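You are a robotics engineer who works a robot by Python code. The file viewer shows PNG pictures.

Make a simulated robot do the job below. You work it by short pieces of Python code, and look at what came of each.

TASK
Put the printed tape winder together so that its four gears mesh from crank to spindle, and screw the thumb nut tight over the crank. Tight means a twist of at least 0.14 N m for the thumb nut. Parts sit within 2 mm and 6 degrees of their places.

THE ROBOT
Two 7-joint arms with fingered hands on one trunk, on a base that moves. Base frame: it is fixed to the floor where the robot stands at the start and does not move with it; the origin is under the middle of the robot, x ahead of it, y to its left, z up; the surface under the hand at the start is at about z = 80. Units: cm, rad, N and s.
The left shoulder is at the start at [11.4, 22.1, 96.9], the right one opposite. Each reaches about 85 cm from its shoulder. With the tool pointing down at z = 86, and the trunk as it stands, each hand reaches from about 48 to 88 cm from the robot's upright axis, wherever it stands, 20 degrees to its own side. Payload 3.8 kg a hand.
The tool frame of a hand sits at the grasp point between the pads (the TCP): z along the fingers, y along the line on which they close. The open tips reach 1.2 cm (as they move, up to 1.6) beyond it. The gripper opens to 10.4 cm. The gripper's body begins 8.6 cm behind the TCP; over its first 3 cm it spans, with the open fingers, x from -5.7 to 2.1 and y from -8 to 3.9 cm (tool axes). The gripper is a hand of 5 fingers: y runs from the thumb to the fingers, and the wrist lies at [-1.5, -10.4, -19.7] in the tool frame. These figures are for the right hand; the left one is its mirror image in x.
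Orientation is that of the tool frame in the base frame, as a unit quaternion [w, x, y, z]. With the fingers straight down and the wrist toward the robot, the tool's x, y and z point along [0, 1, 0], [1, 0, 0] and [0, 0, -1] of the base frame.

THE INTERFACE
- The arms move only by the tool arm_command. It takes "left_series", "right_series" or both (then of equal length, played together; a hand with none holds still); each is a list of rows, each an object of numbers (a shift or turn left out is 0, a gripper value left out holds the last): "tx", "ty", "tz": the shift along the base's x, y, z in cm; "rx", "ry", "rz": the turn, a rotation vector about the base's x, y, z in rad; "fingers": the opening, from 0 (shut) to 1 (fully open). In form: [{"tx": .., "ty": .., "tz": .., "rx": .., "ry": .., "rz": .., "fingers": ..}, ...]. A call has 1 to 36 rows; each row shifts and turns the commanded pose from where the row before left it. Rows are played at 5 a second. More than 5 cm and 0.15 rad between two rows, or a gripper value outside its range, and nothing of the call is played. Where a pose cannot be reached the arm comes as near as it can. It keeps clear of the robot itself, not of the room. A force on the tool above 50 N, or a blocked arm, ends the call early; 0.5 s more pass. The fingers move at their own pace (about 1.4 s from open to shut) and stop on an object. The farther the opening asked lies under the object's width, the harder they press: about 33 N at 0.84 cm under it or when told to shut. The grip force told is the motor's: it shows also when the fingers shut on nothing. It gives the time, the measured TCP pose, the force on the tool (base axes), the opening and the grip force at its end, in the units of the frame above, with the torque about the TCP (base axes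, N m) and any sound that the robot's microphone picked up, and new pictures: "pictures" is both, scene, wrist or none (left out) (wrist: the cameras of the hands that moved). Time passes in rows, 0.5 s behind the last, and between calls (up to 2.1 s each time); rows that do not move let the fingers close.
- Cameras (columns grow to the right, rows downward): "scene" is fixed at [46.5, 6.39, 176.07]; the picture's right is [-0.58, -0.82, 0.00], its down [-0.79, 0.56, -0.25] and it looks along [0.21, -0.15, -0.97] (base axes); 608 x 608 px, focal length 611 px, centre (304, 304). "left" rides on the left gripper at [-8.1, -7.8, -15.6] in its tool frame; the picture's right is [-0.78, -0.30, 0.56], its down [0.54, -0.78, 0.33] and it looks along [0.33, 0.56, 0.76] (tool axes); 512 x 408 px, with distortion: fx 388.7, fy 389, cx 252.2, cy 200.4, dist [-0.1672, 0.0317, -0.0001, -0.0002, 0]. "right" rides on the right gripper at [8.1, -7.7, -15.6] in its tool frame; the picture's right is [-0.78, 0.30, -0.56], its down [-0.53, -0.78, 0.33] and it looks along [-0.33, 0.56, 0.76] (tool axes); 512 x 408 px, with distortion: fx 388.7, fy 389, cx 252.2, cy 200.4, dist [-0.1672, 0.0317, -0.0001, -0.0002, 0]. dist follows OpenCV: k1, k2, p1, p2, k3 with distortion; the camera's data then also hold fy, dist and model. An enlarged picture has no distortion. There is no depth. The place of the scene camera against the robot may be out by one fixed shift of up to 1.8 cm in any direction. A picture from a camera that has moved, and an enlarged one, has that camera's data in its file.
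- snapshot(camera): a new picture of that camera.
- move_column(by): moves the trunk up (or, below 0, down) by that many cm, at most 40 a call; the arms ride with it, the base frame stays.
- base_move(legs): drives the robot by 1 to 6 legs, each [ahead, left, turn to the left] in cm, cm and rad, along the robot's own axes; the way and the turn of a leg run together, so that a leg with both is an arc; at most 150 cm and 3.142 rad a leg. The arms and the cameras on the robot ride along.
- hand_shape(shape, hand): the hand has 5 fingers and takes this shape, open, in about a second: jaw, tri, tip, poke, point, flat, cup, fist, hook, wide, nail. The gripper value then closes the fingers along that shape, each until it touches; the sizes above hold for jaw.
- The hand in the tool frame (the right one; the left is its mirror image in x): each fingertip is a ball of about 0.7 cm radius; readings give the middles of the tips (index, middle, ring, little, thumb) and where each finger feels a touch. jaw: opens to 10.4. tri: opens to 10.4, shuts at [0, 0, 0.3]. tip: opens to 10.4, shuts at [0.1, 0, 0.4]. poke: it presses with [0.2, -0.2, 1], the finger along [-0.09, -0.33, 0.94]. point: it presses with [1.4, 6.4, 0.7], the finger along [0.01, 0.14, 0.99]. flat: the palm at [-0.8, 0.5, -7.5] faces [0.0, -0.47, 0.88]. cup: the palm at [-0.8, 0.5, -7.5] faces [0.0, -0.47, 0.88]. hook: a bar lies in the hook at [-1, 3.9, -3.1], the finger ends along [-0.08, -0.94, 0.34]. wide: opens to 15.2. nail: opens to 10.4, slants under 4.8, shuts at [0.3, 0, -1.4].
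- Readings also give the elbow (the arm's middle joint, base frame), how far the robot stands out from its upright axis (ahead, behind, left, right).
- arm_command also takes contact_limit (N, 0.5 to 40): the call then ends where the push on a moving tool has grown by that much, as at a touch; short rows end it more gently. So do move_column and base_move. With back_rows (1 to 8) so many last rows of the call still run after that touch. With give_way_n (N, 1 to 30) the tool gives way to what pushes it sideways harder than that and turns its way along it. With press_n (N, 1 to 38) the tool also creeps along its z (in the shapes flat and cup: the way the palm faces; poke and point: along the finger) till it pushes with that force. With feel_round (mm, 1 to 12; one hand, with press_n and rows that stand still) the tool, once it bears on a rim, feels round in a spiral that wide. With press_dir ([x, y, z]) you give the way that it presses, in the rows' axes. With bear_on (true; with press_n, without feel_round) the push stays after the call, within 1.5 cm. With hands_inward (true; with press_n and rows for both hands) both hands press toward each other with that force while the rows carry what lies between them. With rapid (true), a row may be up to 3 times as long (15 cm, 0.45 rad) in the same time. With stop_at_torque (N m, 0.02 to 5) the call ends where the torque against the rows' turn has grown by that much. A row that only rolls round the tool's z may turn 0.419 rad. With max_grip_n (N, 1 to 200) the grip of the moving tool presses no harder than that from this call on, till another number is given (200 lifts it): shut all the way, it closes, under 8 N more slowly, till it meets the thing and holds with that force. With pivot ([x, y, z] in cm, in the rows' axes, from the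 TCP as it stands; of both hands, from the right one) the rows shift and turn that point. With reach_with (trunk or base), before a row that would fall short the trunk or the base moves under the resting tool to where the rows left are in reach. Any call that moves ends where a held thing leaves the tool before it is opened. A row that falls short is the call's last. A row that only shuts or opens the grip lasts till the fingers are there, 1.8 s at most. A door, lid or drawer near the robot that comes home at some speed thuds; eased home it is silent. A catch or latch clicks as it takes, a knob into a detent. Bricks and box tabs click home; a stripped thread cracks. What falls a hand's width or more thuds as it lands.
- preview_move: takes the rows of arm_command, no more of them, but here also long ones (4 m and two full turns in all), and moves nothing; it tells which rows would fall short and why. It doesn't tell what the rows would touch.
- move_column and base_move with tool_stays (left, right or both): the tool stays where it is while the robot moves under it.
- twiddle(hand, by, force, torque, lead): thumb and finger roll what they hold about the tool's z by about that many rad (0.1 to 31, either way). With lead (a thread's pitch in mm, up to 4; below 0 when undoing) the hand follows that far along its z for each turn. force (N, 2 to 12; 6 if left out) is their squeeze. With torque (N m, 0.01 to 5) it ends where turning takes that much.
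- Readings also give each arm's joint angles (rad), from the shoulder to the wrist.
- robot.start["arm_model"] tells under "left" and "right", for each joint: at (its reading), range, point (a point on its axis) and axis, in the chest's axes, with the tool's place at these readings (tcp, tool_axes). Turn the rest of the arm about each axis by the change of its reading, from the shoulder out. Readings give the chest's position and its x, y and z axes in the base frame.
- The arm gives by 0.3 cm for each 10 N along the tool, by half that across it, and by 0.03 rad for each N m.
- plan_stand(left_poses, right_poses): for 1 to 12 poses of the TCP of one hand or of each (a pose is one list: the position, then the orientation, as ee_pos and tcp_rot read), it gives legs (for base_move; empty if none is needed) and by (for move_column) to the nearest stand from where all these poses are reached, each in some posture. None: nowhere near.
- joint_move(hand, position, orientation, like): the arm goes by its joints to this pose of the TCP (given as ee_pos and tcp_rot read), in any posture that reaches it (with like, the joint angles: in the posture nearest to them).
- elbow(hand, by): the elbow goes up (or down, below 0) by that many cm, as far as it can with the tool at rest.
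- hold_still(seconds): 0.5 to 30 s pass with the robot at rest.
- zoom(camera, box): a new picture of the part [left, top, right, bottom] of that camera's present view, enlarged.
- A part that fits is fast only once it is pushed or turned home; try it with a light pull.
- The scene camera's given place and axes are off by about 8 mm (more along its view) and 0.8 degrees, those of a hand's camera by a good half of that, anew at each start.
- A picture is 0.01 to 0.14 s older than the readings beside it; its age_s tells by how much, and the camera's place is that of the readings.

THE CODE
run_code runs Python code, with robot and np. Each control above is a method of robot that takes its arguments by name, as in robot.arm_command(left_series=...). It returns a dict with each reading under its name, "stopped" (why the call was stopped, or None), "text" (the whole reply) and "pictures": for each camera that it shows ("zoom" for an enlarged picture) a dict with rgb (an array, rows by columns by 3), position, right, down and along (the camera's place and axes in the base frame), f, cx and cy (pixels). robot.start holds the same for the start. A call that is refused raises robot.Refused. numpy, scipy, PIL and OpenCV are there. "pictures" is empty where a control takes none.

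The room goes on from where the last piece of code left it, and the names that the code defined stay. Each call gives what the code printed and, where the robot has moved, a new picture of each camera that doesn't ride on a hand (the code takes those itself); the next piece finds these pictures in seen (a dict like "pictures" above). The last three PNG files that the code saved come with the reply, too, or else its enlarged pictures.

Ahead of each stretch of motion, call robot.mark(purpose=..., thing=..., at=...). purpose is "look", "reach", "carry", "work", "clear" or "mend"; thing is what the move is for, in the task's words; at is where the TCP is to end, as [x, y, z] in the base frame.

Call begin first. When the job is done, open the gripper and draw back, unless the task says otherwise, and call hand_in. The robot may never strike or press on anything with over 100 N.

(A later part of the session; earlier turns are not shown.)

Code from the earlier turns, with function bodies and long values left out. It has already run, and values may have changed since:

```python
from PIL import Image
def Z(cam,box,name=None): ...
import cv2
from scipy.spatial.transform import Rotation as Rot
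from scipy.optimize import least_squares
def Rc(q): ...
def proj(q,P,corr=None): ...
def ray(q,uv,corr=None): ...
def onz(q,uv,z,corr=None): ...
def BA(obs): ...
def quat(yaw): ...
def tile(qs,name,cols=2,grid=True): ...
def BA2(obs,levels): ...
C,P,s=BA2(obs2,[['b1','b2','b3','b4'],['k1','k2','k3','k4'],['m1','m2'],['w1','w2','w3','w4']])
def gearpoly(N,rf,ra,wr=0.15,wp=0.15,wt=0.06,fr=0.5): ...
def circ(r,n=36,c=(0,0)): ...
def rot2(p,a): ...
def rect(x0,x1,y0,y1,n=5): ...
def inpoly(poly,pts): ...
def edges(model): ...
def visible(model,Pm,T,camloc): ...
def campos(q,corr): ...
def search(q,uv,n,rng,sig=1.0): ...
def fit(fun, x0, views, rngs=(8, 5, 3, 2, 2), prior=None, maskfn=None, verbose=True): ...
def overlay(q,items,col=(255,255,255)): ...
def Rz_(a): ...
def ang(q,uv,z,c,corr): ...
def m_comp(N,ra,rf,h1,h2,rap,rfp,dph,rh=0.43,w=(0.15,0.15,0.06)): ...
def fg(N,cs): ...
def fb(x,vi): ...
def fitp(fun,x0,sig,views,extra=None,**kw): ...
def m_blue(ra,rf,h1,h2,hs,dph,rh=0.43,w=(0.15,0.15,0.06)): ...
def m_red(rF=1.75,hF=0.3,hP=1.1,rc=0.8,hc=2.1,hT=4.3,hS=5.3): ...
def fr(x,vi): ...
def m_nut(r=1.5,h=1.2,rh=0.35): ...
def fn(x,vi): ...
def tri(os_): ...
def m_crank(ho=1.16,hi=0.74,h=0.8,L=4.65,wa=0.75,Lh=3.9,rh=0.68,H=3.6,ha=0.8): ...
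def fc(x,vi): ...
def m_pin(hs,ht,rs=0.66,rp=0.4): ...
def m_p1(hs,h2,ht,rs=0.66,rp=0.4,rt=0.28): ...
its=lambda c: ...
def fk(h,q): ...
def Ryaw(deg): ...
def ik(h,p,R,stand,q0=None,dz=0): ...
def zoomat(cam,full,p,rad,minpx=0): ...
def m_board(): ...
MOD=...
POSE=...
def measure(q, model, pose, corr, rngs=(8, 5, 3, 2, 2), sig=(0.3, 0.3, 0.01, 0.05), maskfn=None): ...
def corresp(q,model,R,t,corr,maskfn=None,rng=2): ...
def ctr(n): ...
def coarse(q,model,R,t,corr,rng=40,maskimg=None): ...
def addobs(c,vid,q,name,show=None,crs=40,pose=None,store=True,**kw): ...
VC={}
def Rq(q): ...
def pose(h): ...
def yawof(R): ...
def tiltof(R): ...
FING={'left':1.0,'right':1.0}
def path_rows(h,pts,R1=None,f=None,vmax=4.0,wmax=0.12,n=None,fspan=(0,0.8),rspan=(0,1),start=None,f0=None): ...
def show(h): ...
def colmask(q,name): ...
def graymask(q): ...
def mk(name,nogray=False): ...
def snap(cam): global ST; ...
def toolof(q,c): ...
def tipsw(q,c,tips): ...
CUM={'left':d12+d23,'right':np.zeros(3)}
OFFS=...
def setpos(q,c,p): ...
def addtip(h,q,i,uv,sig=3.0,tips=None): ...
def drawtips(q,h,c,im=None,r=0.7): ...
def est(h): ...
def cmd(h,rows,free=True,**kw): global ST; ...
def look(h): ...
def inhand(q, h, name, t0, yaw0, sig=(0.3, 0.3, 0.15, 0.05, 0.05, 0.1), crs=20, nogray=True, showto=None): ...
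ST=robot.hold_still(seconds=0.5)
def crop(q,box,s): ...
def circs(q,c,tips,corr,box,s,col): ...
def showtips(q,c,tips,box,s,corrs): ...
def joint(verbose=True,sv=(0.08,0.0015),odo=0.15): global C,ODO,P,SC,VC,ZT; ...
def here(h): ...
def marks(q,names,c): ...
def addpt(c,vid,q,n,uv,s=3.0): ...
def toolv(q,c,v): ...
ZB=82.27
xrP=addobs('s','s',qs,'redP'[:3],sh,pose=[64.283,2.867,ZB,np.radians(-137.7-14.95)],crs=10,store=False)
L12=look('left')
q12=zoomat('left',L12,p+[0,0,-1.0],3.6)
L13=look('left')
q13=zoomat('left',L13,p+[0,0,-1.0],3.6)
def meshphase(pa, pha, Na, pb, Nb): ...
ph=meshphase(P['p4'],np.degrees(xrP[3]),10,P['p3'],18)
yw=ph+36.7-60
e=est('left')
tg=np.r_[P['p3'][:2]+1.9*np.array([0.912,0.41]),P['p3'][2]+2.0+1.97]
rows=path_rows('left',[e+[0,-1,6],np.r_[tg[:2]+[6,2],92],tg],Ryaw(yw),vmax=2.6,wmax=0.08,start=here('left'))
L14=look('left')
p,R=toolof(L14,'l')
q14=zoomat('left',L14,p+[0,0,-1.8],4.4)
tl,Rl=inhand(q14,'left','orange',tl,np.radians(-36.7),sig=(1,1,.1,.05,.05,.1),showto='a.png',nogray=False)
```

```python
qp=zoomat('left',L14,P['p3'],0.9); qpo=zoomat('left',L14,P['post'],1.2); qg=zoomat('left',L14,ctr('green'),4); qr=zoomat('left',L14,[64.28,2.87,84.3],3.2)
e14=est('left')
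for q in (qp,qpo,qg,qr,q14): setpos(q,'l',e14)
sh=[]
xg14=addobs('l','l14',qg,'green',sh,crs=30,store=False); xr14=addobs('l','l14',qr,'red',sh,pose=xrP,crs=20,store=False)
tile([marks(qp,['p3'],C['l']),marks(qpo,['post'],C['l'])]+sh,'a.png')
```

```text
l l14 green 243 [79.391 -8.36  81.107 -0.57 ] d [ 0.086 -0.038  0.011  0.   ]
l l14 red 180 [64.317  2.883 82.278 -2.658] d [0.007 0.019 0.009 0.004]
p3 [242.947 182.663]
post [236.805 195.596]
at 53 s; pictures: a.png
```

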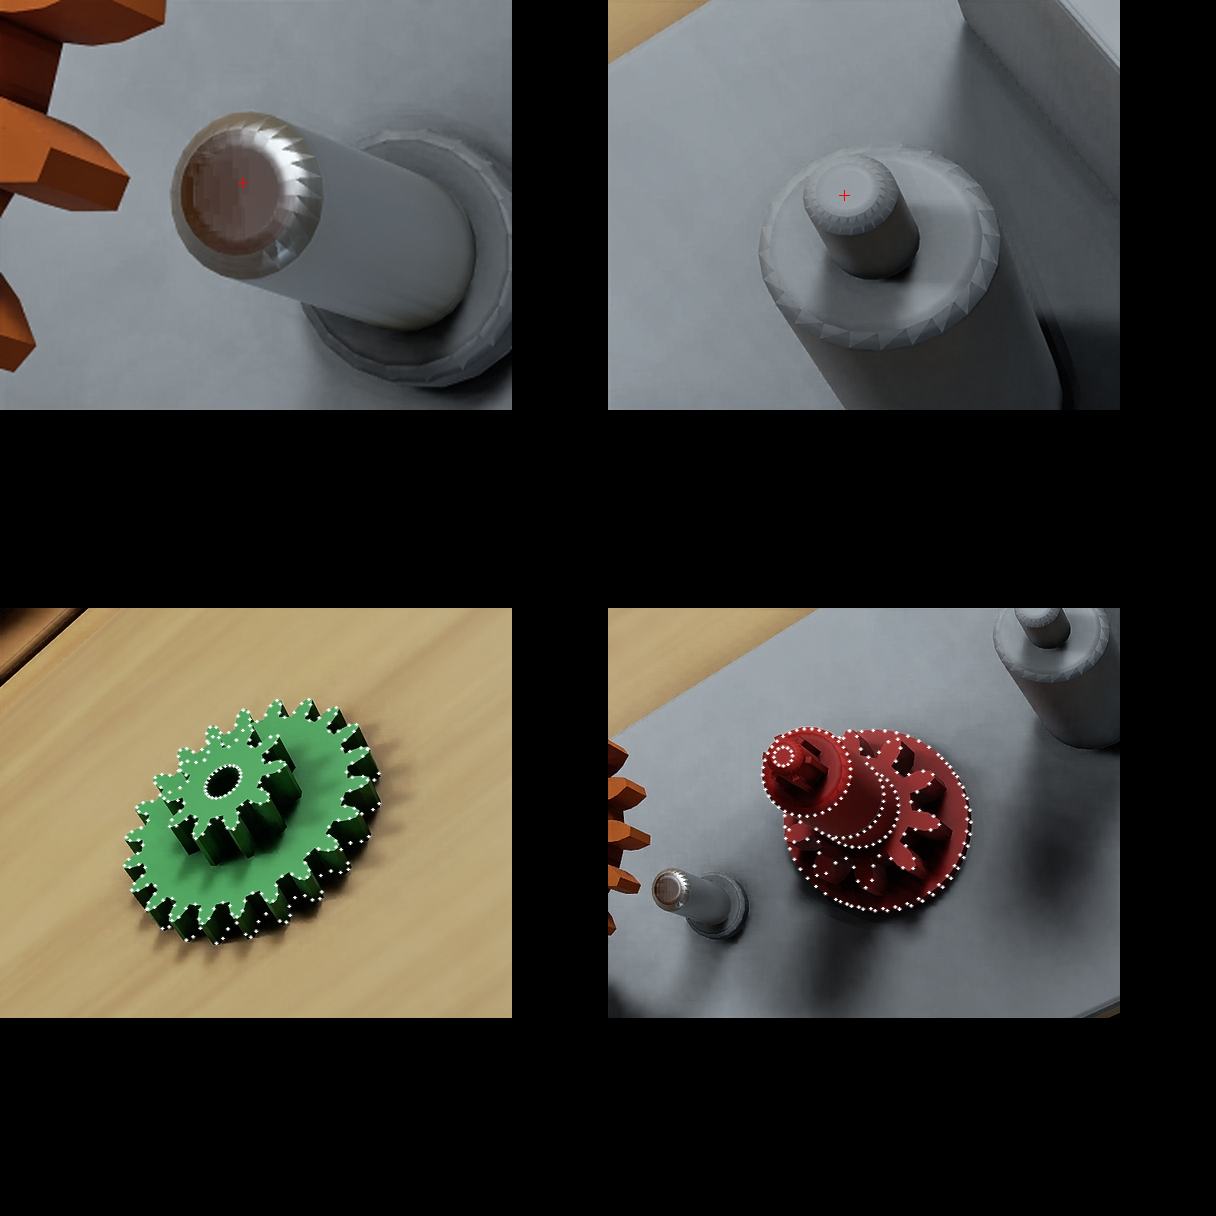

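```python
def locate(c,pts,eds,sv=(0.08,0.0015)):
    # pts: (q,world,uv,sigma_px); eds: (q,name,pose,measured pose)
    cos=[(q,po,corresp(q,MOD[n],Rz_(xm[3]),xm[:3],C[c])) for q,n,po,xm in eds]
    def res(v):
        r=[(proj(q,w,C[c]+v)[0]-uv)/s for q,w,uv,s in pts]
        for q,po,(Pm,nn,tg) in cos:
            e=np.sum((proj(q,Pm@Rz_(po[3]).T+po[:3],C[c]+v)-tg)*nn,1); r.append(e/np.sqrt(len(e)/3))
        return np.concatenate(r+[v[:3]/sv[0],v[3:]/sv[1]])
    s=least_squares(res,np.zeros(6),x_scale='jac'); print('view',s.x[:3],s.x[3:]*1000,'cost',s.cost,'pt res',s.fun[:2*len(pts)]); return s.x
v=locate('l',[(qp,P['p3'],(233,193),3),(qpo,P['post'],(240,188),5)],[(qg,'green',POSE['green'],xg14),(qr,'red',np.r_[xrP[:3],xr14[3]],xr14)])
pv,Rv=toolv(q14,'l',v); w=pv+Rv@tl; dl=P['p3']-w; Rw=Rv@Rl
gy=np.degrees(np.arctan2(Rw[1,0],Rw[0,0])); dy=(meshphase(P['p4'],np.degrees(xr14[3]),10,P['p3'],18)-gy+10)%20-10
print('delta',dl,'axis',Rw[:,2],'dyaw',dy)
e=est('left'); Rn=Rz_(np.radians(dy))@pose('left')[1]
robot.mark(purpose='carry',thing='orange gear',at=list(e+dl+[0,0,-2.14]))
rows=path_rows('left',[e+[dl[0],dl[1],-0.3],e+[dl[0],dl[1],dl[2]+0.45]],Rn,n=6,start=here('left'))
rows+=[dict(tz=-0.15)]*6+[dict(tz=-0.2)]*8+[dict(tz=-0.1)]*3
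print('expected touch z: rim',e[2]+dl[2],'teeth',e[2]+dl[2]-1.26,'seated',e[2]+dl[2]-2.14)
cmd('left',rows,contact_limit=2.5)
L15=snap('left'); p,R=toolof(L15,'l'); q15=zoomat('left',L15,p+[0,0,-1.8],4.4)
tl15,Rl15=inhand(q15,'left','orange',tl,np.radians(-38.5),sig=(1,1,.15,.05,.05,.1),showto='a.png',nogray=False)
```

```text
view [0.062 0.009 0.136] [0.242 0.257 0.17 ] cost 5.638624743307963 pt res [ 0.388 -1.512 -0.653  1.332]
delta [-1.874 -0.86  -1.856] axis [ 0.007 -0.016  1.   ] dyaw 1.6463125905234364
expected touch z: rim 86.8673809777924 teeth 85.60738097779239 seated 84.7273809777924
left pos [65.56  6.18 84.77] yaw -19.79 tilt [-0.347 -0.104] F [-0.9, 0.5, 2.2] T [-0.03, 0.01, -0.03] w 2.59 grip 4.9 tips [-0.12, 1.83, 0.38] [0.05, -1.97, 0.16] stopped stopped in row 23 (left hand): the force on the tool changed by as much as was asked; the commanded pose now lies on the row's line, as far along as the tool got
    left_touch: [[0.01, 1.46, 0.55], -, -, -, [-0.01, -1.48, 0.39]]
    left joints allow a turn about the tool's z of: [2.793, -2.618]
    stopped in row 23 (left hand): the force on the tool changed by as much as was asked; the commanded pose now lies on the row's line, as far along as the tool got
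   est [65.56  6.18 84.77]
n [153] rms 0.39
orange in tool [0.093 0.054 1.998] axis in tool [-0.002  0.007 -1.   ] rel yaw -38.77 world [65.657  6.117 82.805] axis [ 0.002 -0.001  1.   ]
at 58 s; pictures: scene, a.png
```

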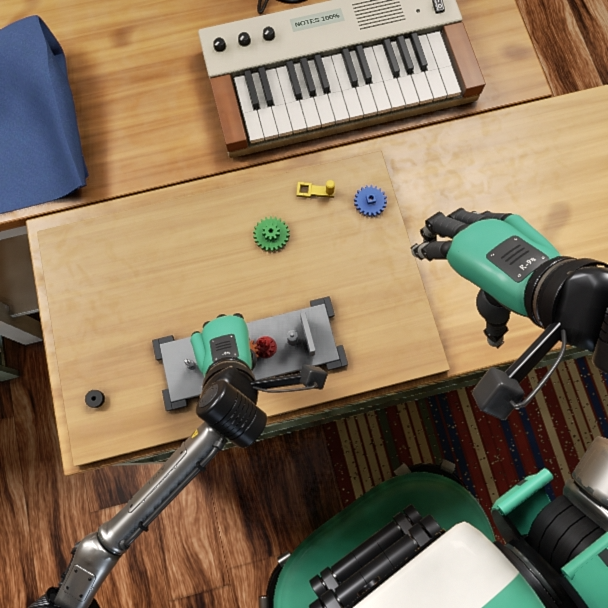

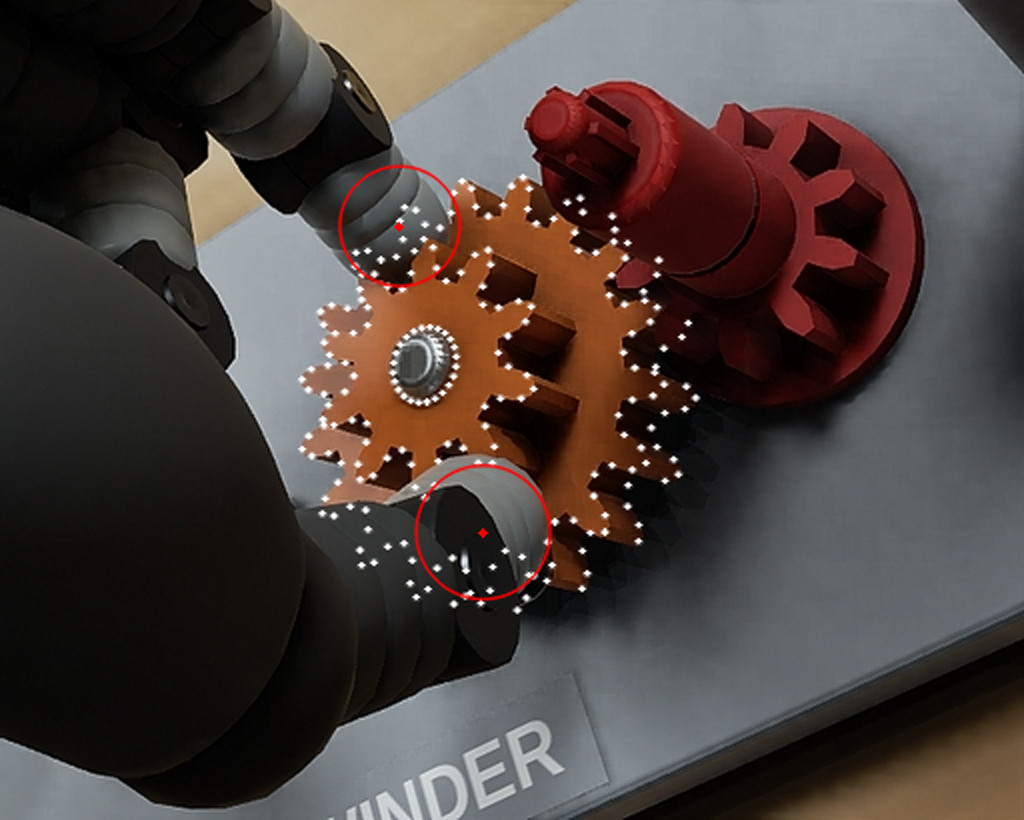

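```python
def cmd2(rl,rr,**kw):
    global ST
    n=max(len(rl),len(rr)); rl=rl+[{}]*(n-len(rl)); rr=rr+[{}]*(n-len(rr))
    ST=robot.arm_command(left_series=[dict(r) for r in rl],right_series=[dict(r) for r in rr],**kw)
    for h,rows in (('left',rl),('right',rr)):
        for r in rows:
            if 'fingers' in r: FING[h]=r['fingers']
        CUM[h]=CUM[h]+np.sum([[r.get(k,0) for k in('tx','ty','tz')] for r in rows],0)
        if ST['stopped']: OFFS[h]=[]
        OFFS[h].append(np.array(ST[h+'_ee_pos'])-CUM[h]); show(h); print('   est',est(h))
OFFS['left'].append(toolof(L15,'l')[0]-CUM['left'])
e=est('left')
robot.mark(purpose='clear',thing='orange gear',at=list(e+[0,0,5]))
cmd('left',[dict(fingers=0.36,tz=0.1),dict(fingers=0.36,tz=0.1),dict(tz=0.8),dict(tz=1.6),dict(tz=2.2)])
xg_=POSE['green']; yg=np.degrees(xg_[3]-0.085)+54; tgR=np.array([xg_[0],xg_[1],ZT+4.6]); print(yg)
robot.mark(purpose='reach',thing='green gear',at=list(tgR-[0,0,3]))
ST=robot.hand_shape(shape='nail',hand='right'); FING['right']=1.0; print(ST['right_fingertips']); OFFS['right'].append(np.array(ST['right_ee_pos'])-CUM['right'])
e=est('left'); rl=path_rows('left',[e+[0,2,7],[73,33,97]],Ryaw(5),n=14,start=here('left'))
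rr=path_rows('right',[tgR+[-3,-1,17],tgR],Ryaw(yg),f=0.38,n=17,start=here('right'))
print(robot.preview_move(left_series=rl+[{}]*3,right_series=rr)['text'])
cmd2(rl,rr); print(ST['right_fingertips'])
R3=look('right'); Image.fromarray(R3['rgb']).save('b.png')
p,R=toolof(R3,'r'); q=zoomat('right',R3,p+[0,0,-1.5],5.0); setpos(q,'r',est('right')); qR3=q
sh=[]; x=addobs('r','r3',q,'green',sh,crs=30,maskfn=mk('green',True))
Image.fromarray(cv2.resize(drawtips(q,'right',C['r'],sh[0]),None,fx=2,fy=2,interpolation=cv2.INTER_CUBIC)).save('a.png')
```

```text
left pos [65.53  6.24 89.5 ] yaw -19.79 tilt [-0.347 -0.104] F [-0.7, 0.2, 1.1] T [-0.01, 0.01, 0.0] w 3.93 grip 0.0 tips [-0.04, 2.44, 0.33] [-0.04, -2.66, 0.26] stopped None
    left joints allow a turn about the tool's z of: [2.443, -2.443]
   est [65.552  6.158 89.557]
16.457272229759297
[[0.04, 5.79, 0.23], [-0.81, -0.3, -4.19], [-2.46, -0.73, -4.98], [-3.6, -0.87, -5.57], [-0.03, -5.83, 0.18]]
every row is in reach
left fingertips at the last pose, as now bent (base frame): [[75.4, 33.0, 96.5], [72.5, 33.8, 101.6], [72.0, 35.3, 102.5], [71.8, 36.4, 103.2], [70.2, 32.7, 96.7]]
right fingertips at the last pose, as now bent (base frame): [[85.1, -6.8, 85.3], [79.4, -9.5, 90.2], [79.4, -11.1, 90.8], [79.8, -12.2, 91.6], [73.7, -10.2, 85.3]]
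left pos [72.97 32.86 96.88] yaw 4.94 tilt [ 0.246 -0.07 ] F [0.3, 0.5, -0.3] T [-0.02, -0.02, 0.0] w 3.94 grip 0.2 tips [-0.04, 2.44, 0.33] [0.03, -2.68, 0.21] stopped None
    left joints allow a turn about the tool's z of: [1.92, -1.92]
    right joints allow a turn about the tool's z of: [2.094, -1.396]
   est [72.993 32.965 96.97 ]
right pos [79.36 -8.66 85.49] yaw 16.42 tilt [-0.206 -0.275] F [0.3, 0.2, -0.5] T [0.0, 0.0, 0.0] w 3.85 grip 0.1 tips [0.01, 2.62, -1.37] [0.06, -2.85, -1.49] stopped None
    left joints allow a turn about the tool's z of: [1.92, -1.92]
    right joints allow a turn about the tool's z of: [2.094, -1.396]
   est [79.319 -8.406 85.645]
[[0.01, 2.62, -1.37], [-0.88, -0.42, -4.69], [-2.43, -0.72, -5.52], [-3.63, -0.78, -6.18], [0.06, -2.85, -1.49]]
   cam-derived [79.405 -8.595 85.286] est [79.336 -8.444 85.573]
r r3 green 207 [79.254 -8.387 81.106 -0.57 ] d [-0.051 -0.065  0.009  0.   ]
at 66 s; pictures: scene, b.png, a.png
```

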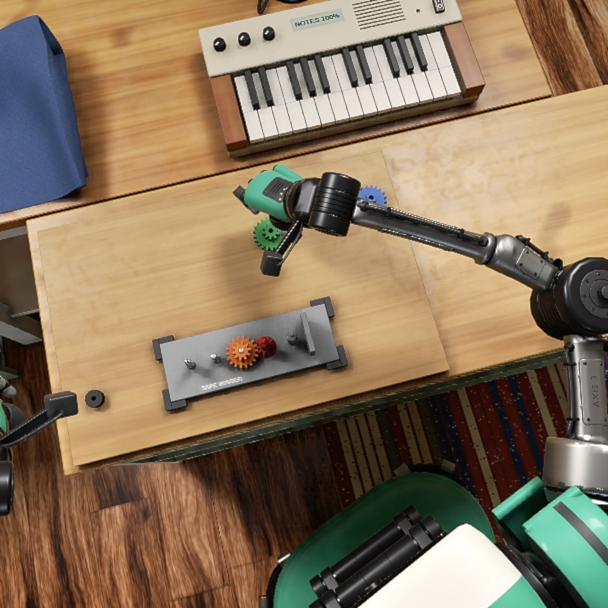

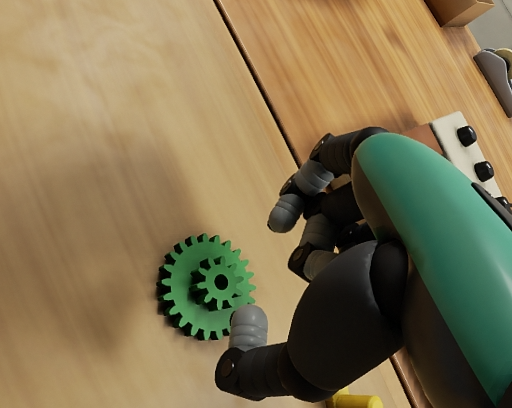

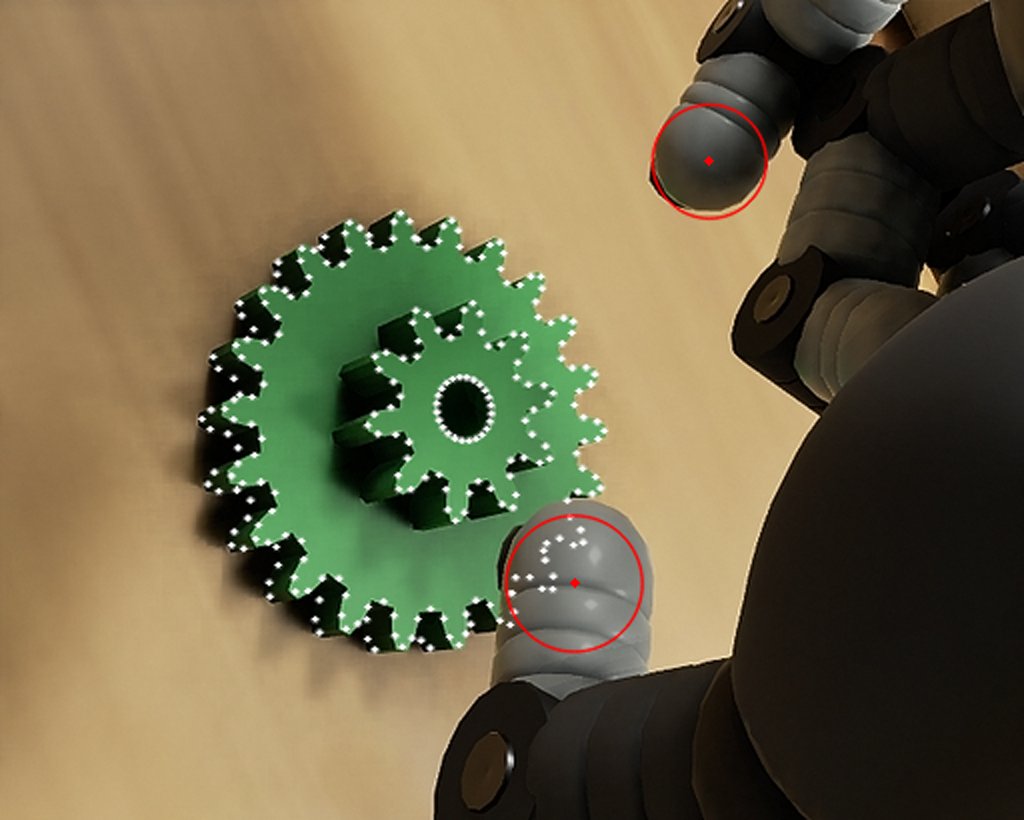

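```python
xf=addobs('r','r3',qR3,'green',pose=x,crs=0,maskfn=mk('green',True),store=False,sig=(1,1,1,.05))
S5=snap('scene'); qs=zoomat('scene',S5,[65.2,5.2,83.5],5); sh=[]
xoP=addobs('s','s',qs,'orange',sh,pose=[P['p3'][0],P['p3'][1],ZB+0.35,np.radians(-38.77-19.79)],crs=10,store=False,maskfn=mk('orange'))
xrP=addobs('s','s',qs,'red',sh,pose=xrP,crs=6,store=False,maskfn=mk('red'))
tile(sh,'b.png')
e=est('right'); R=pose('right')[1]; dz=0.5*(xf[2]-x[2]); xy=(x[:2]+xf[:2])/2
tg=np.r_[xy,ZT+dz+0.79-0.65]-R@np.array([0.08,-0.03,0]); print(tg,tg-e)
robot.mark(purpose='reach',thing='green gear',at=list(tg))
rows=path_rows('right',[np.r_[tg[:2],e[2]-1.5],tg+[0,0,0.45]],f=0.335,n=8,fspan=(0,0.4),start=here('right'))+[dict(tz=-0.12)]*7
cmd('right',rows,contact_limit=2)
R4=snap('right'); p,R=toolof(R4,'r'); q=zoomat('right',R4,p+[0,0,0.5],4.2)
tl,Rl=inhand(q,'right','green',[0.05,0,0.15],x[3]-np.radians(yg),sig=(1,1,.3,.003,.003,.1),showto='a.png')
```

```text
r r3 green 207 [79.131 -8.318 81.342 -0.57 ] d [-0.123  0.069  0.236  0.   ]
s s orange 238 [65.631  6.216 82.62  -1.018] d [ 0.064  0.04  -0.     0.004]
s s red 197 [64.351  2.867 82.268 -2.662] d [ 0.041  0.003 -0.     0.   ]
[79.244 -8.42  81.355] [-0.092  0.024 -4.218]
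right pos [79.45 -8.56 81.23] yaw 16.42 tilt [-0.206 -0.275] F [0.2, 0.2, 1.2] T [-0.02, -0.05, 0.0] w 3.52 grip 0.0 tips [0.2, 2.44, -1.44] [0.1, -2.66, -1.54] stopped stopped in row 14 (right hand): the force on the tool changed by as much as was asked; the commanded pose now lies on the row's line, as far along as the tool got
    right_touch: [[0.55, 2.02, -0.56], -, -, -, -]
    right joints allow a turn about the tool's z of: [2.094, -1.396]
    stopped in row 14 (right hand): the force on the tool changed by as much as was asked; the commanded pose now lies on the row's line, as far along as the tool got
   est [79.45 -8.56 81.23]
n [170] rms 0.39
green in tool [ 0.178 -0.185  0.156] axis in tool [-0.002  0.003 -1.   ] rel yaw -48.96 world [79.152 -8.398 81.13 ] axis [-0.002  0.002  1.   ]
at 70 s; pictures: scene, b.png, a.png
```

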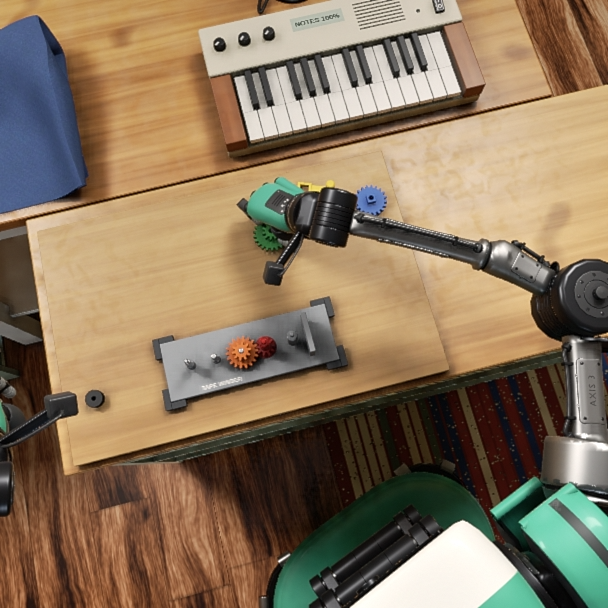

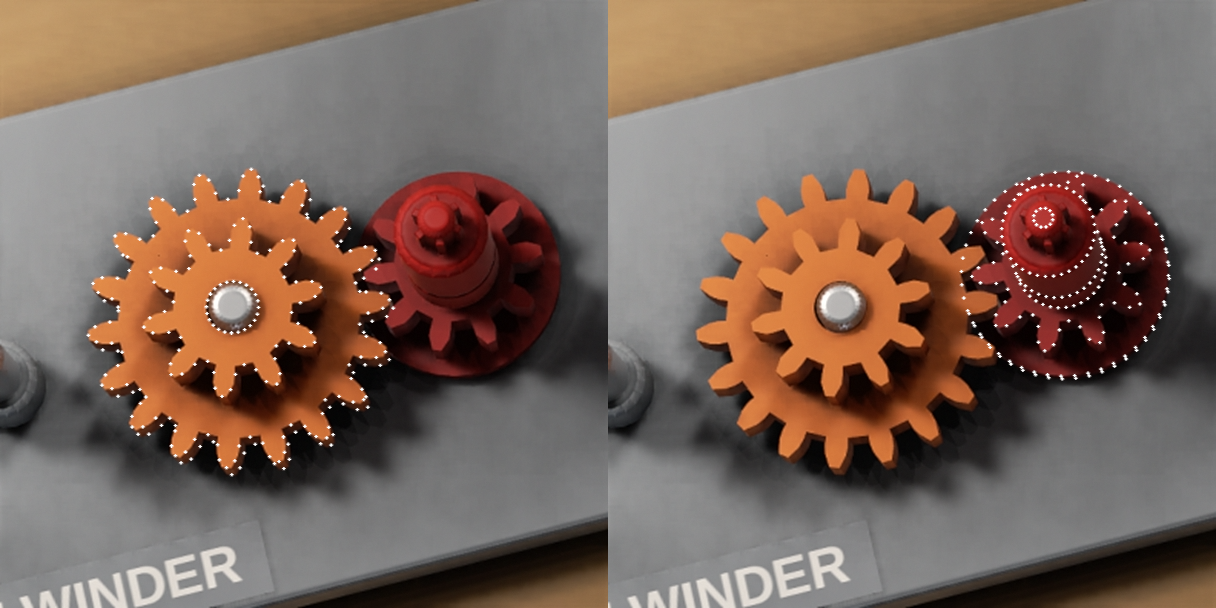

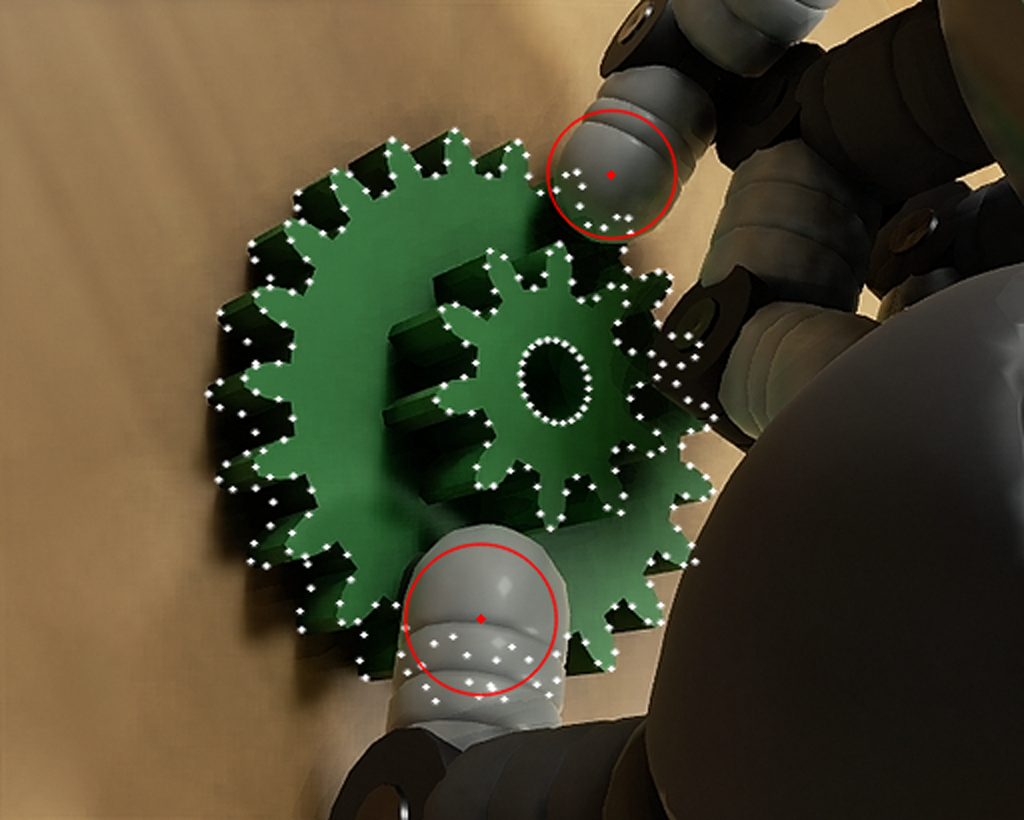

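```python
cmd('right',[dict(fingers=0.0),dict(),dict()],free=False,max_grip_n=8,press_n=2.5)
R5=look('right'); p,R=toolof(R5,'r'); q=zoomat('right',R5,p+[0,0,0.5],4.2)
tl,Rl=inhand(q,'right','green',tl,np.radians(-49),sig=(1,1,.2,.02,.02,.1),showto='a.png')
```

```text
right pos [79.3  -8.54 81.5 ] yaw 16.42 tilt [-0.206 -0.275] F [0.2, 0.4, 2.9] T [0.04, -0.04, -0.01] w 2.19 grip 8.0 tips [0.2, 1.8, -1.25] [0.38, -2.01, -1.49] stopped None
    left_mean force: [0.27, 0.02, -0.32]
    right_mean force: [-0.37, 0.13, 2.89]
    right_touch: [[-0.03, 1.34, -0.89], -, -, -, [0.22, -1.56, -1.09]]
    right joints allow a turn about the tool's z of: [2.094, -1.396]
   est [79.3  -8.54 81.5 ]
   cam-derived [79.306 -8.573 81.26 ] est [79.303 -8.556 81.38 ]
n [172] rms 0.37
green in tool [ 0.195 -0.115  0.134] axis in tool [-0.006  0.009 -1.   ] rel yaw -50.25 world [79.142 -8.418 81.124] axis [ 0.002 -0.001  1.   ]
at 72 s; pictures: scene, a.png
```

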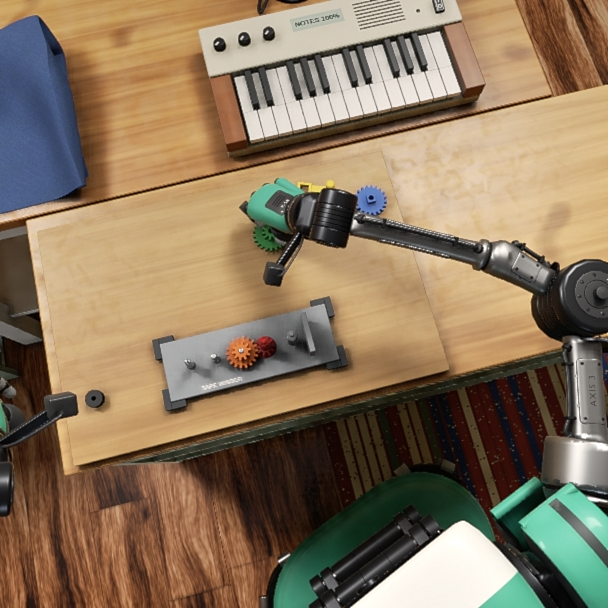

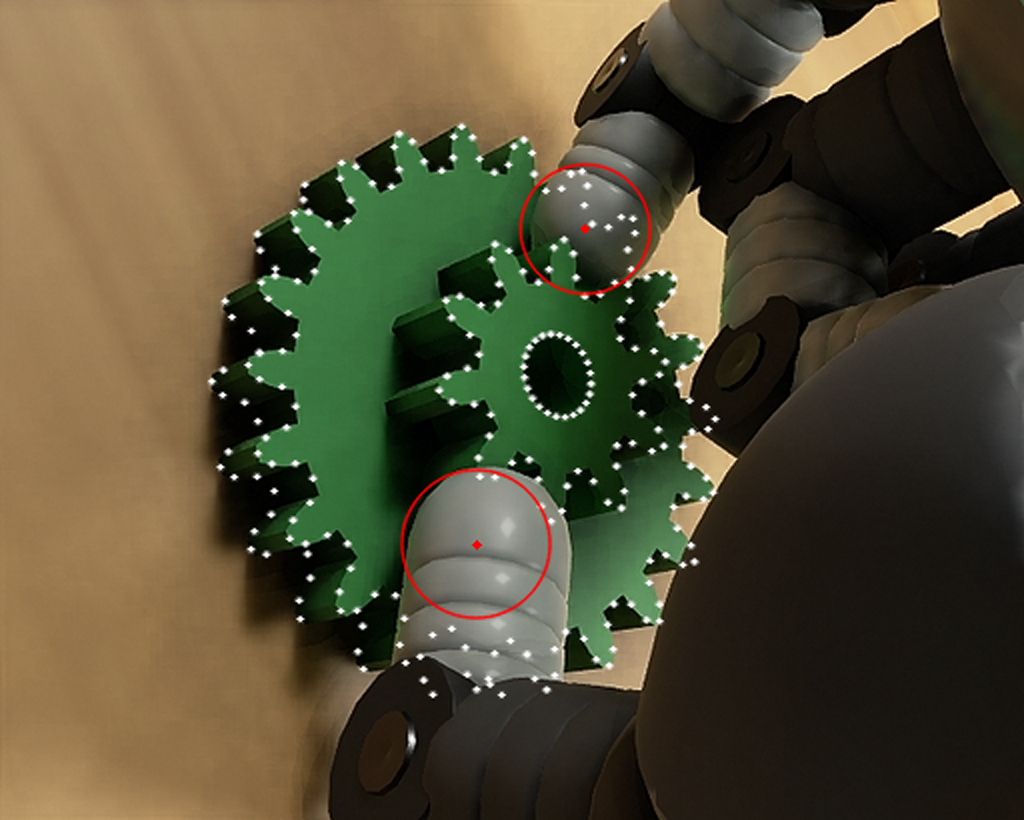

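```python
ph=meshphase(P['p3'],np.degrees(xoP[3]+1.572),10,P['p2'],22); per=360/22
yw=(ph+50.25-6)%per+6; print(ph,yw)
e=est('right'); Rn=Ryaw(yw); off=Rn@np.array([-0.72,0.69,0])*2.4
tg=P['p2']+off+[0,0,2.0]-Rn@tl
robot.mark(purpose='carry',thing='green gear',at=list(P['p2']-[0,0,2.2]-Rn@tl))
rows=[dict(tz=0.4),dict(tz=0.8)]+path_rows('right',[e+[0,0,8],tg+[2.5,-3.5,3.5],tg],Rn,vmax=2.6,start=(e+[0,0,1.2],pose('right')[1])); print(len(rows))
cmd('right',rows)
R6=look('right'); p,R=toolof(R6,'r'); q16=zoomat('right',R6,p+[0,0,0],4.8)
Image.fromarray(R6['rgb']).save('b.png')
tl,Rl=inhand(q16,'right','green',tl,np.radians(-50.25),sig=(1,1,.1,.05,.05,.1),showto='a.png',nogray=False)
e16=est('right')
qp=zoomat('right',R6,P['p2'],0.9); qp1=zoomat('right',R6,P['p1'],1.2); qo=zoomat('right',R6,xoP[:3]+[0,0,1],3.4)
for q in (qp,qp1,qo,q16): setpos(q,'r',e16)
tile([marks(qp,['p2'],C['r']),marks(qp1,['p1'],C['r']),qo],'c.png',3)
```

```text
13.071711414432105 14.230802323523012
16
right pos [69.28  8.52 87.7 ] yaw 14.54 tilt [0.371 0.292] F [-0.1, -0.5, -1.2] T [0.02, -0.01, -0.03] w 2.21 grip 3.7 tips [0.38, 1.78, -1.27] [0.38, -2.01, -1.49] stopped None
    right_touch: [[-0.03, 1.34, -1.05], -, -, -, [0.35, -1.5, -1.21]]
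    right joints allow a turn about the tool's z of: [2.094, -2.269]
   est [69.206  8.529 87.78 ]
   cam-derived [69.152  8.575 87.465] est [69.192  8.54  87.701]
n [172] rms 0.35
green in tool [ 0.171 -0.125  0.137] axis in tool [ 0.017  0.026 -0.999] rel yaw -49.01 world [68.988  8.71  87.329] axis [0.023 0.016 1.   ]
p2 [229.595 210.702]
p1 [235.895 217.861]
at 75 s; pictures: scene, b.png, a.png, c.png
```

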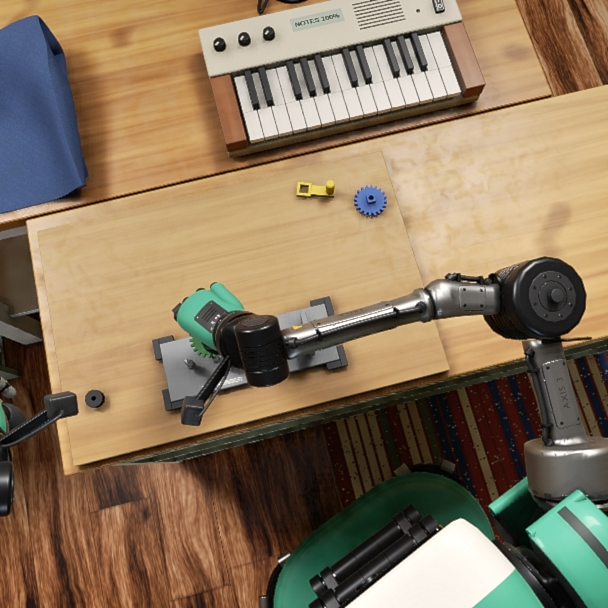

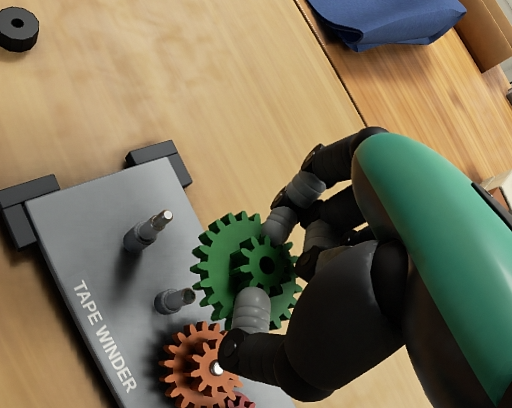

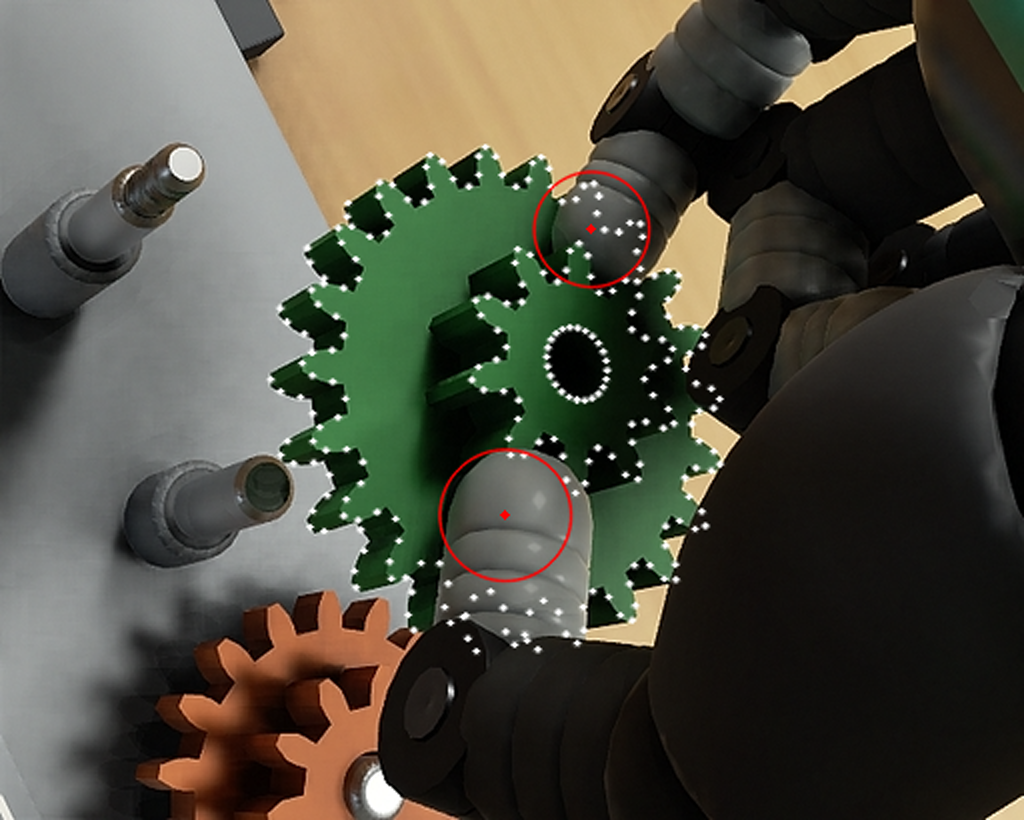

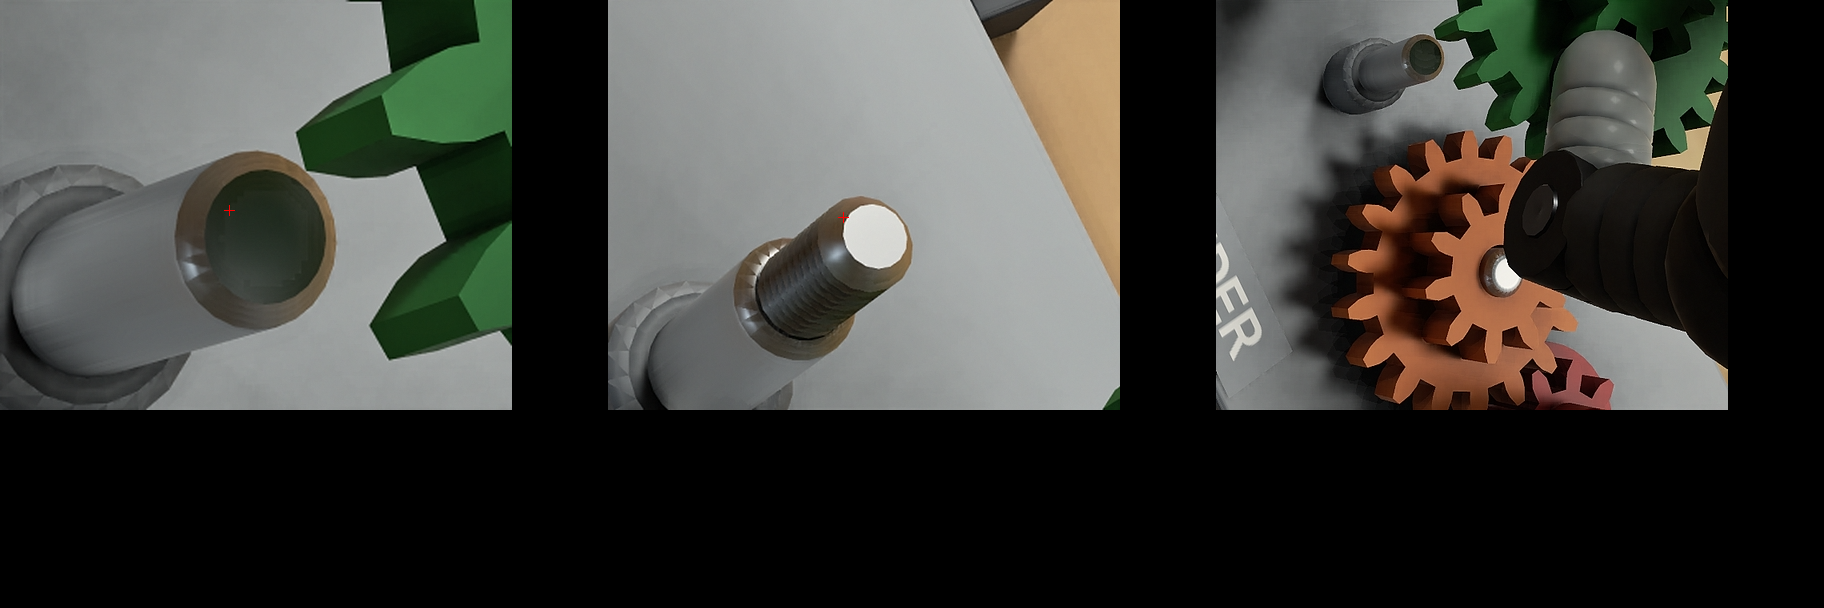

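```python
qb1=Z('right',[145,135,195,175]); qb2=Z('right',[0,175,55,219]); qn=zoomat('right',R6,ctr('nut'),2.6)
for q in (qb1,qb2,qn): setpos(q,'r',e16)
sh=[]; xn16=addobs('r','r6',qn,'nut',sh,crs=40,store=False); xo16=addobs('r','r6',qo,'orange',sh,pose=xoP,crs=20,store=False,maskfn=mk('orange'))
tile([marks(qb1,['b1','k1'],C['r']),marks(qb2,['b2'],C['r'])]+sh,'a.png')
```

```text
r r6 nut 59 [72.77  28.099 81.099 -0.416] d [ 0.014 -0.097  0.003  0.003]
r r6 orange 173 [65.607  5.925 82.63  -1.018] d [-0.024 -0.291  0.01  -0.   ]
b1 [200.653 206.822]
k1 [248.768  38.132]
b2 [212.48  223.282]
at 75 s; pictures: a.png
```

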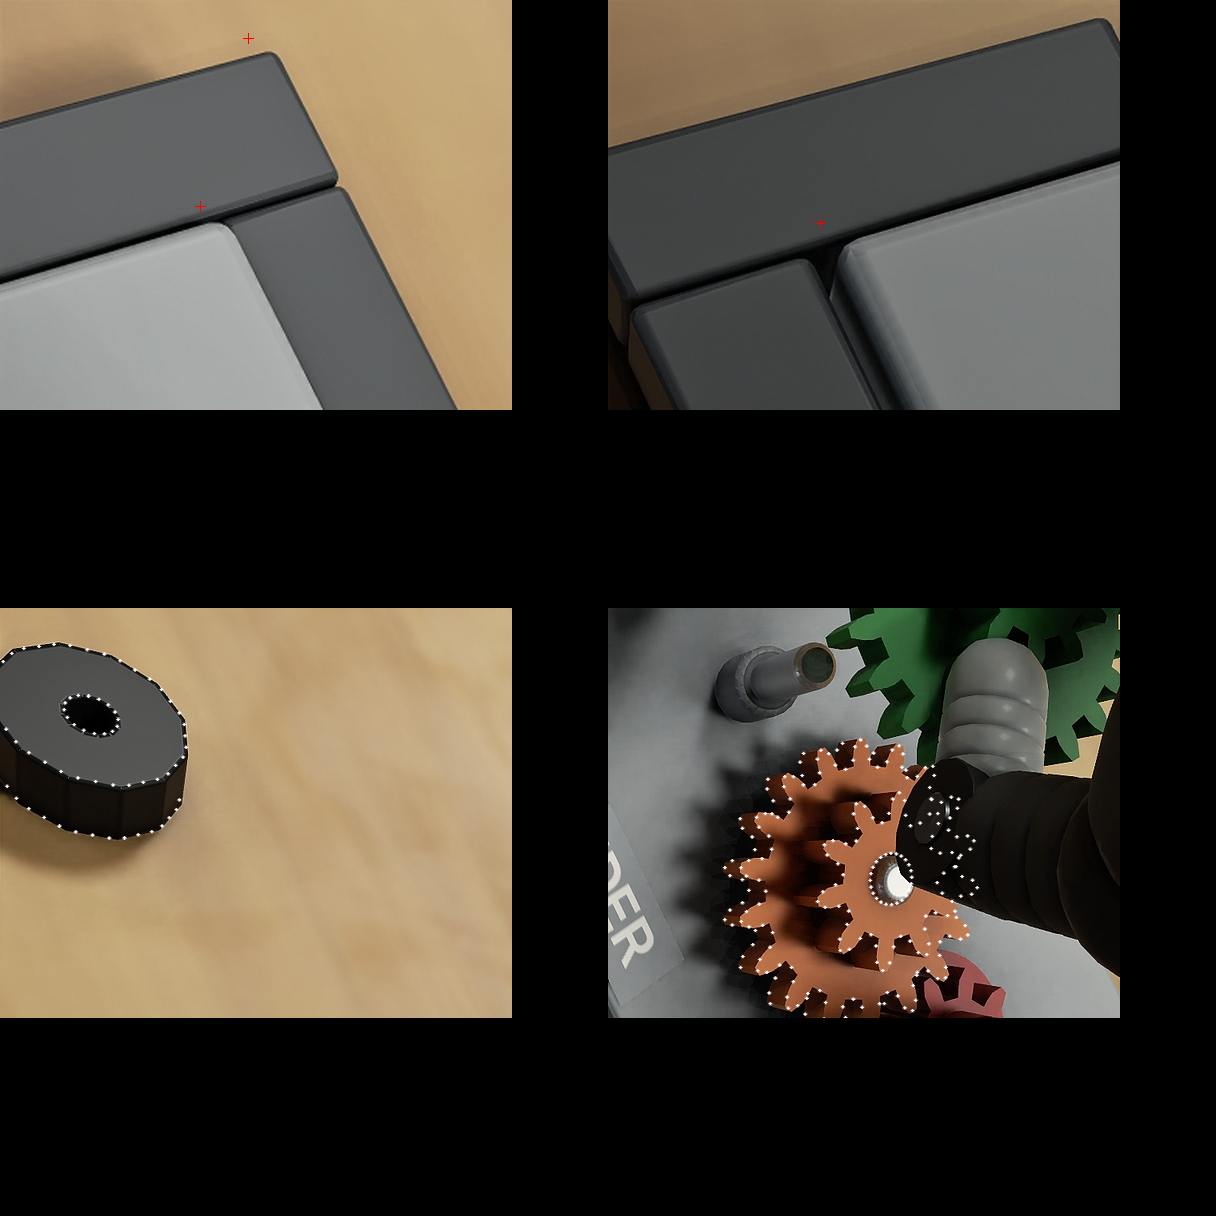

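```python
addpt('r','r6',qp,'p2',(265,237)); addpt('r','r6',qp1,'p1',(267.5,236)); addpt('r','r6',qb1,'b1',(227,220)); addpt('r','r6',qb1,'k1',(275,50)); addpt('r','r6',qb2,'b2',(237,247))
addobs('r','r6',qn,'nut',pose=xn16,crs=0)
joint(sv=(0.1,0.0015))
pv,Rv=toolv(q16,'r',VC['r6']); print(pv,e16)
tl,Rl=inhand(q16,'right','green',tl,np.radians(-49),sig=(1,1,.1,.05,.05,.1),nogray=False)
w=pv+Rv@tl; dl=P['p2']-w; Rw=Rv@Rl
gy=np.degrees(np.arctan2(Rw[1,0],Rw[0,0])); dy=(meshphase(P['p3'],np.degrees(xoP[3]+1.572),10,P['p2'],22)-gy+per/2)%per-per/2
print('delta',dl,'axis',Rw[:,2],'dyaw',dy)
```

```text
r r6 nut 59 [72.768 28.097 81.102 -0.415] d [-0.002 -0.002  0.003  0.001]
cost 78.54629668781011 zt 81.25108612951246 0.09362742741634704 odo,scale [-0.042 -0.038  0.724 -0.392]
last res [ 0.7  1.6 -0.3 -1.  -0.1 -0.  -1.2 -0.8 -1.   0.2  1.5  0.3  0.2  1.2]
s [-0.749  0.304  2.254] [-8.412 -8.526 -1.455] sd [0.161 0.168 0.132] [1.747 1.643 1.711]
l [-0.153 -0.139 -0.899] [-3.055  2.132 -0.93 ] sd [0.039 0.043 0.075] [1.594 1.499 1.623]
r [-0.039  0.004  0.195] [-0.178 -1.624 -5.776] sd [0.047 0.053 0.078] [1.818 1.643 1.602]
p1 [68.246 13.453 87.608]
p2 [66.93   9.899 85.761]
p3 [65.503  6.12  84.899]
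p4 [64.223  2.818 84.522]
b1 [73.932 15.742 82.441]
m1 [ 81.052 -31.777  81.037]
blue [ 74.637 -24.697  81.251  -0.684]
crank [ 82.432 -16.997  81.251  -2.283]
green [79.214 -8.33  81.251 -0.57 ]
nut [72.654 28.094 81.251 -0.418]
orange [84.732 23.429 81.251 -0.479]
red [78.675 18.238 81.251 -2.342]
red2 [78.545 10.22  81.251 -2.36 ]
red3 [79.033 10.038 81.251 -2.451]
l0 [0.01  0.03  0.046] [ 0.196 -0.706  0.715]
l1 [ 0.038  0.022 -0.003] [-0.149 -0.169 -1.39 ]
l10 [ 0.053 -0.083  0.048] [ 0.417  0.211 -0.149]
l2 [-0.002  0.045 -0.062] [-0.139  0.156  0.045]
l3 [-0.006 -0.06  -0.108] [ 0.205  0.257 -0.11 ]
l5 [-0.051 -0.03  -0.07 ] [-0.696  0.559 -0.036]
l8 [0.055 0.004 0.077] [-0.342  0.511  0.547]
r0 [ 0.044 -0.031 -0.032] [0.175 0.359 0.171]
r1 [-0.039  0.004 -0.026] [ 0.495 -0.33  -1.187]
r3 [ 0.011 -0.012  0.054] [ 0.108  0.051 -0.093]
r6 [-0.102 -0.048 -0.01 ] [-0.447 -0.224  1.17 ]
[69.155  8.647 87.665] [69.192  8.54  87.701]
n [172] rms 0.35
green in tool [ 0.18  -0.118  0.146] axis in tool [ 0.017  0.026 -0.999] rel yaw -49.06 world [69.033  8.686 87.556] axis [0.023 0.016 1.   ]
delta [-2.066  1.106 -1.759] axis [0.023 0.016 0.999] dyaw -1.799802141425614
at 75 s; pictures: none, as the robot has not moved
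```

```python
def insert(h,dl,dyaw,axis,depth,tl,thing,lim=2.5,extra=0.3,step=0.2,above=0.45):
    e=est(h); R=pose(h)[1]; dR=Rz_(np.radians(dyaw))@Rot.from_rotvec(np.cross(axis,[0,0,1])).as_matrix()
    d=dl+R@tl-dR@R@tl
    robot.mark(purpose='carry',thing=thing,at=[float(a) for a in e+d+[0,0,-depth]])
    rows=path_rows(h,[e+[d[0],d[1],max(-0.3,d[2]+above)],e+[d[0],d[1],d[2]+above]],dR@R,n=6,start=(e,R))
    rest=depth+above-0.9-0.2; k=int(np.ceil(rest/step))
    rows+=[dict(tz=-0.15)]*6+[dict(tz=-rest/k)]*k+[dict(tz=-0.1)]*int(round((0.2+extra)/0.1))
    print('expected touch z: rim',e[2]+d[2],'seated',e[2]+d[2]-depth,'rows',len(rows))
    cmd(h,rows,contact_limit=lim)
insert('right',dl,dy,Rw[:,2],2.1,tl,'green gear')
R7=snap('right'); p,R=toolof(R7,'r'); q17=zoomat('right',R7,p+[0,0,0],4.8)
tl17,Rl17=inhand(q17,'right','green',tl,np.radians(-49),sig=(1,1,.15,.05,.05,.1),showto='a.png',nogray=False)
```

```text
expected touch z: rim 85.94313122676408 seated 83.84313122676409 rows 25
right pos [67.17  9.62 83.92] yaw 12.49 tilt [ 1.018 -1.111] F [-1.4, 0.6, 1.0] T [0.01, 0.0, -0.03] w 2.18 grip 3.9 tips [0.27, 1.85, -1.38] [0.38, -2.01, -1.49] stopped stopped in row 24 (right hand): the force on the tool changed by as much as was asked; the commanded pose now lies on the row's line, as far along as the tool got
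    right_touch: [[-0.03, 1.26, -1.0], -, -, -, [0.26, -1.51, -1.07]]
    right joints allow a turn about the tool's z of: [2.269, -2.618]
    stopped in row 24 (right hand): the force on the tool changed by as much as was asked; the commanded pose now lies on the row's line, as far along as the tool got
   est [67.17  9.62 83.92]
n [172] rms 0.38
green in tool [ 0.194 -0.149  0.133] axis in tool [ 0.012  0.022 -1.   ] rel yaw -48.56 world [67.069  9.87  83.573] axis [-0.004 -0.003  1.   ]
at 81 s; pictures: scene, a.png
```

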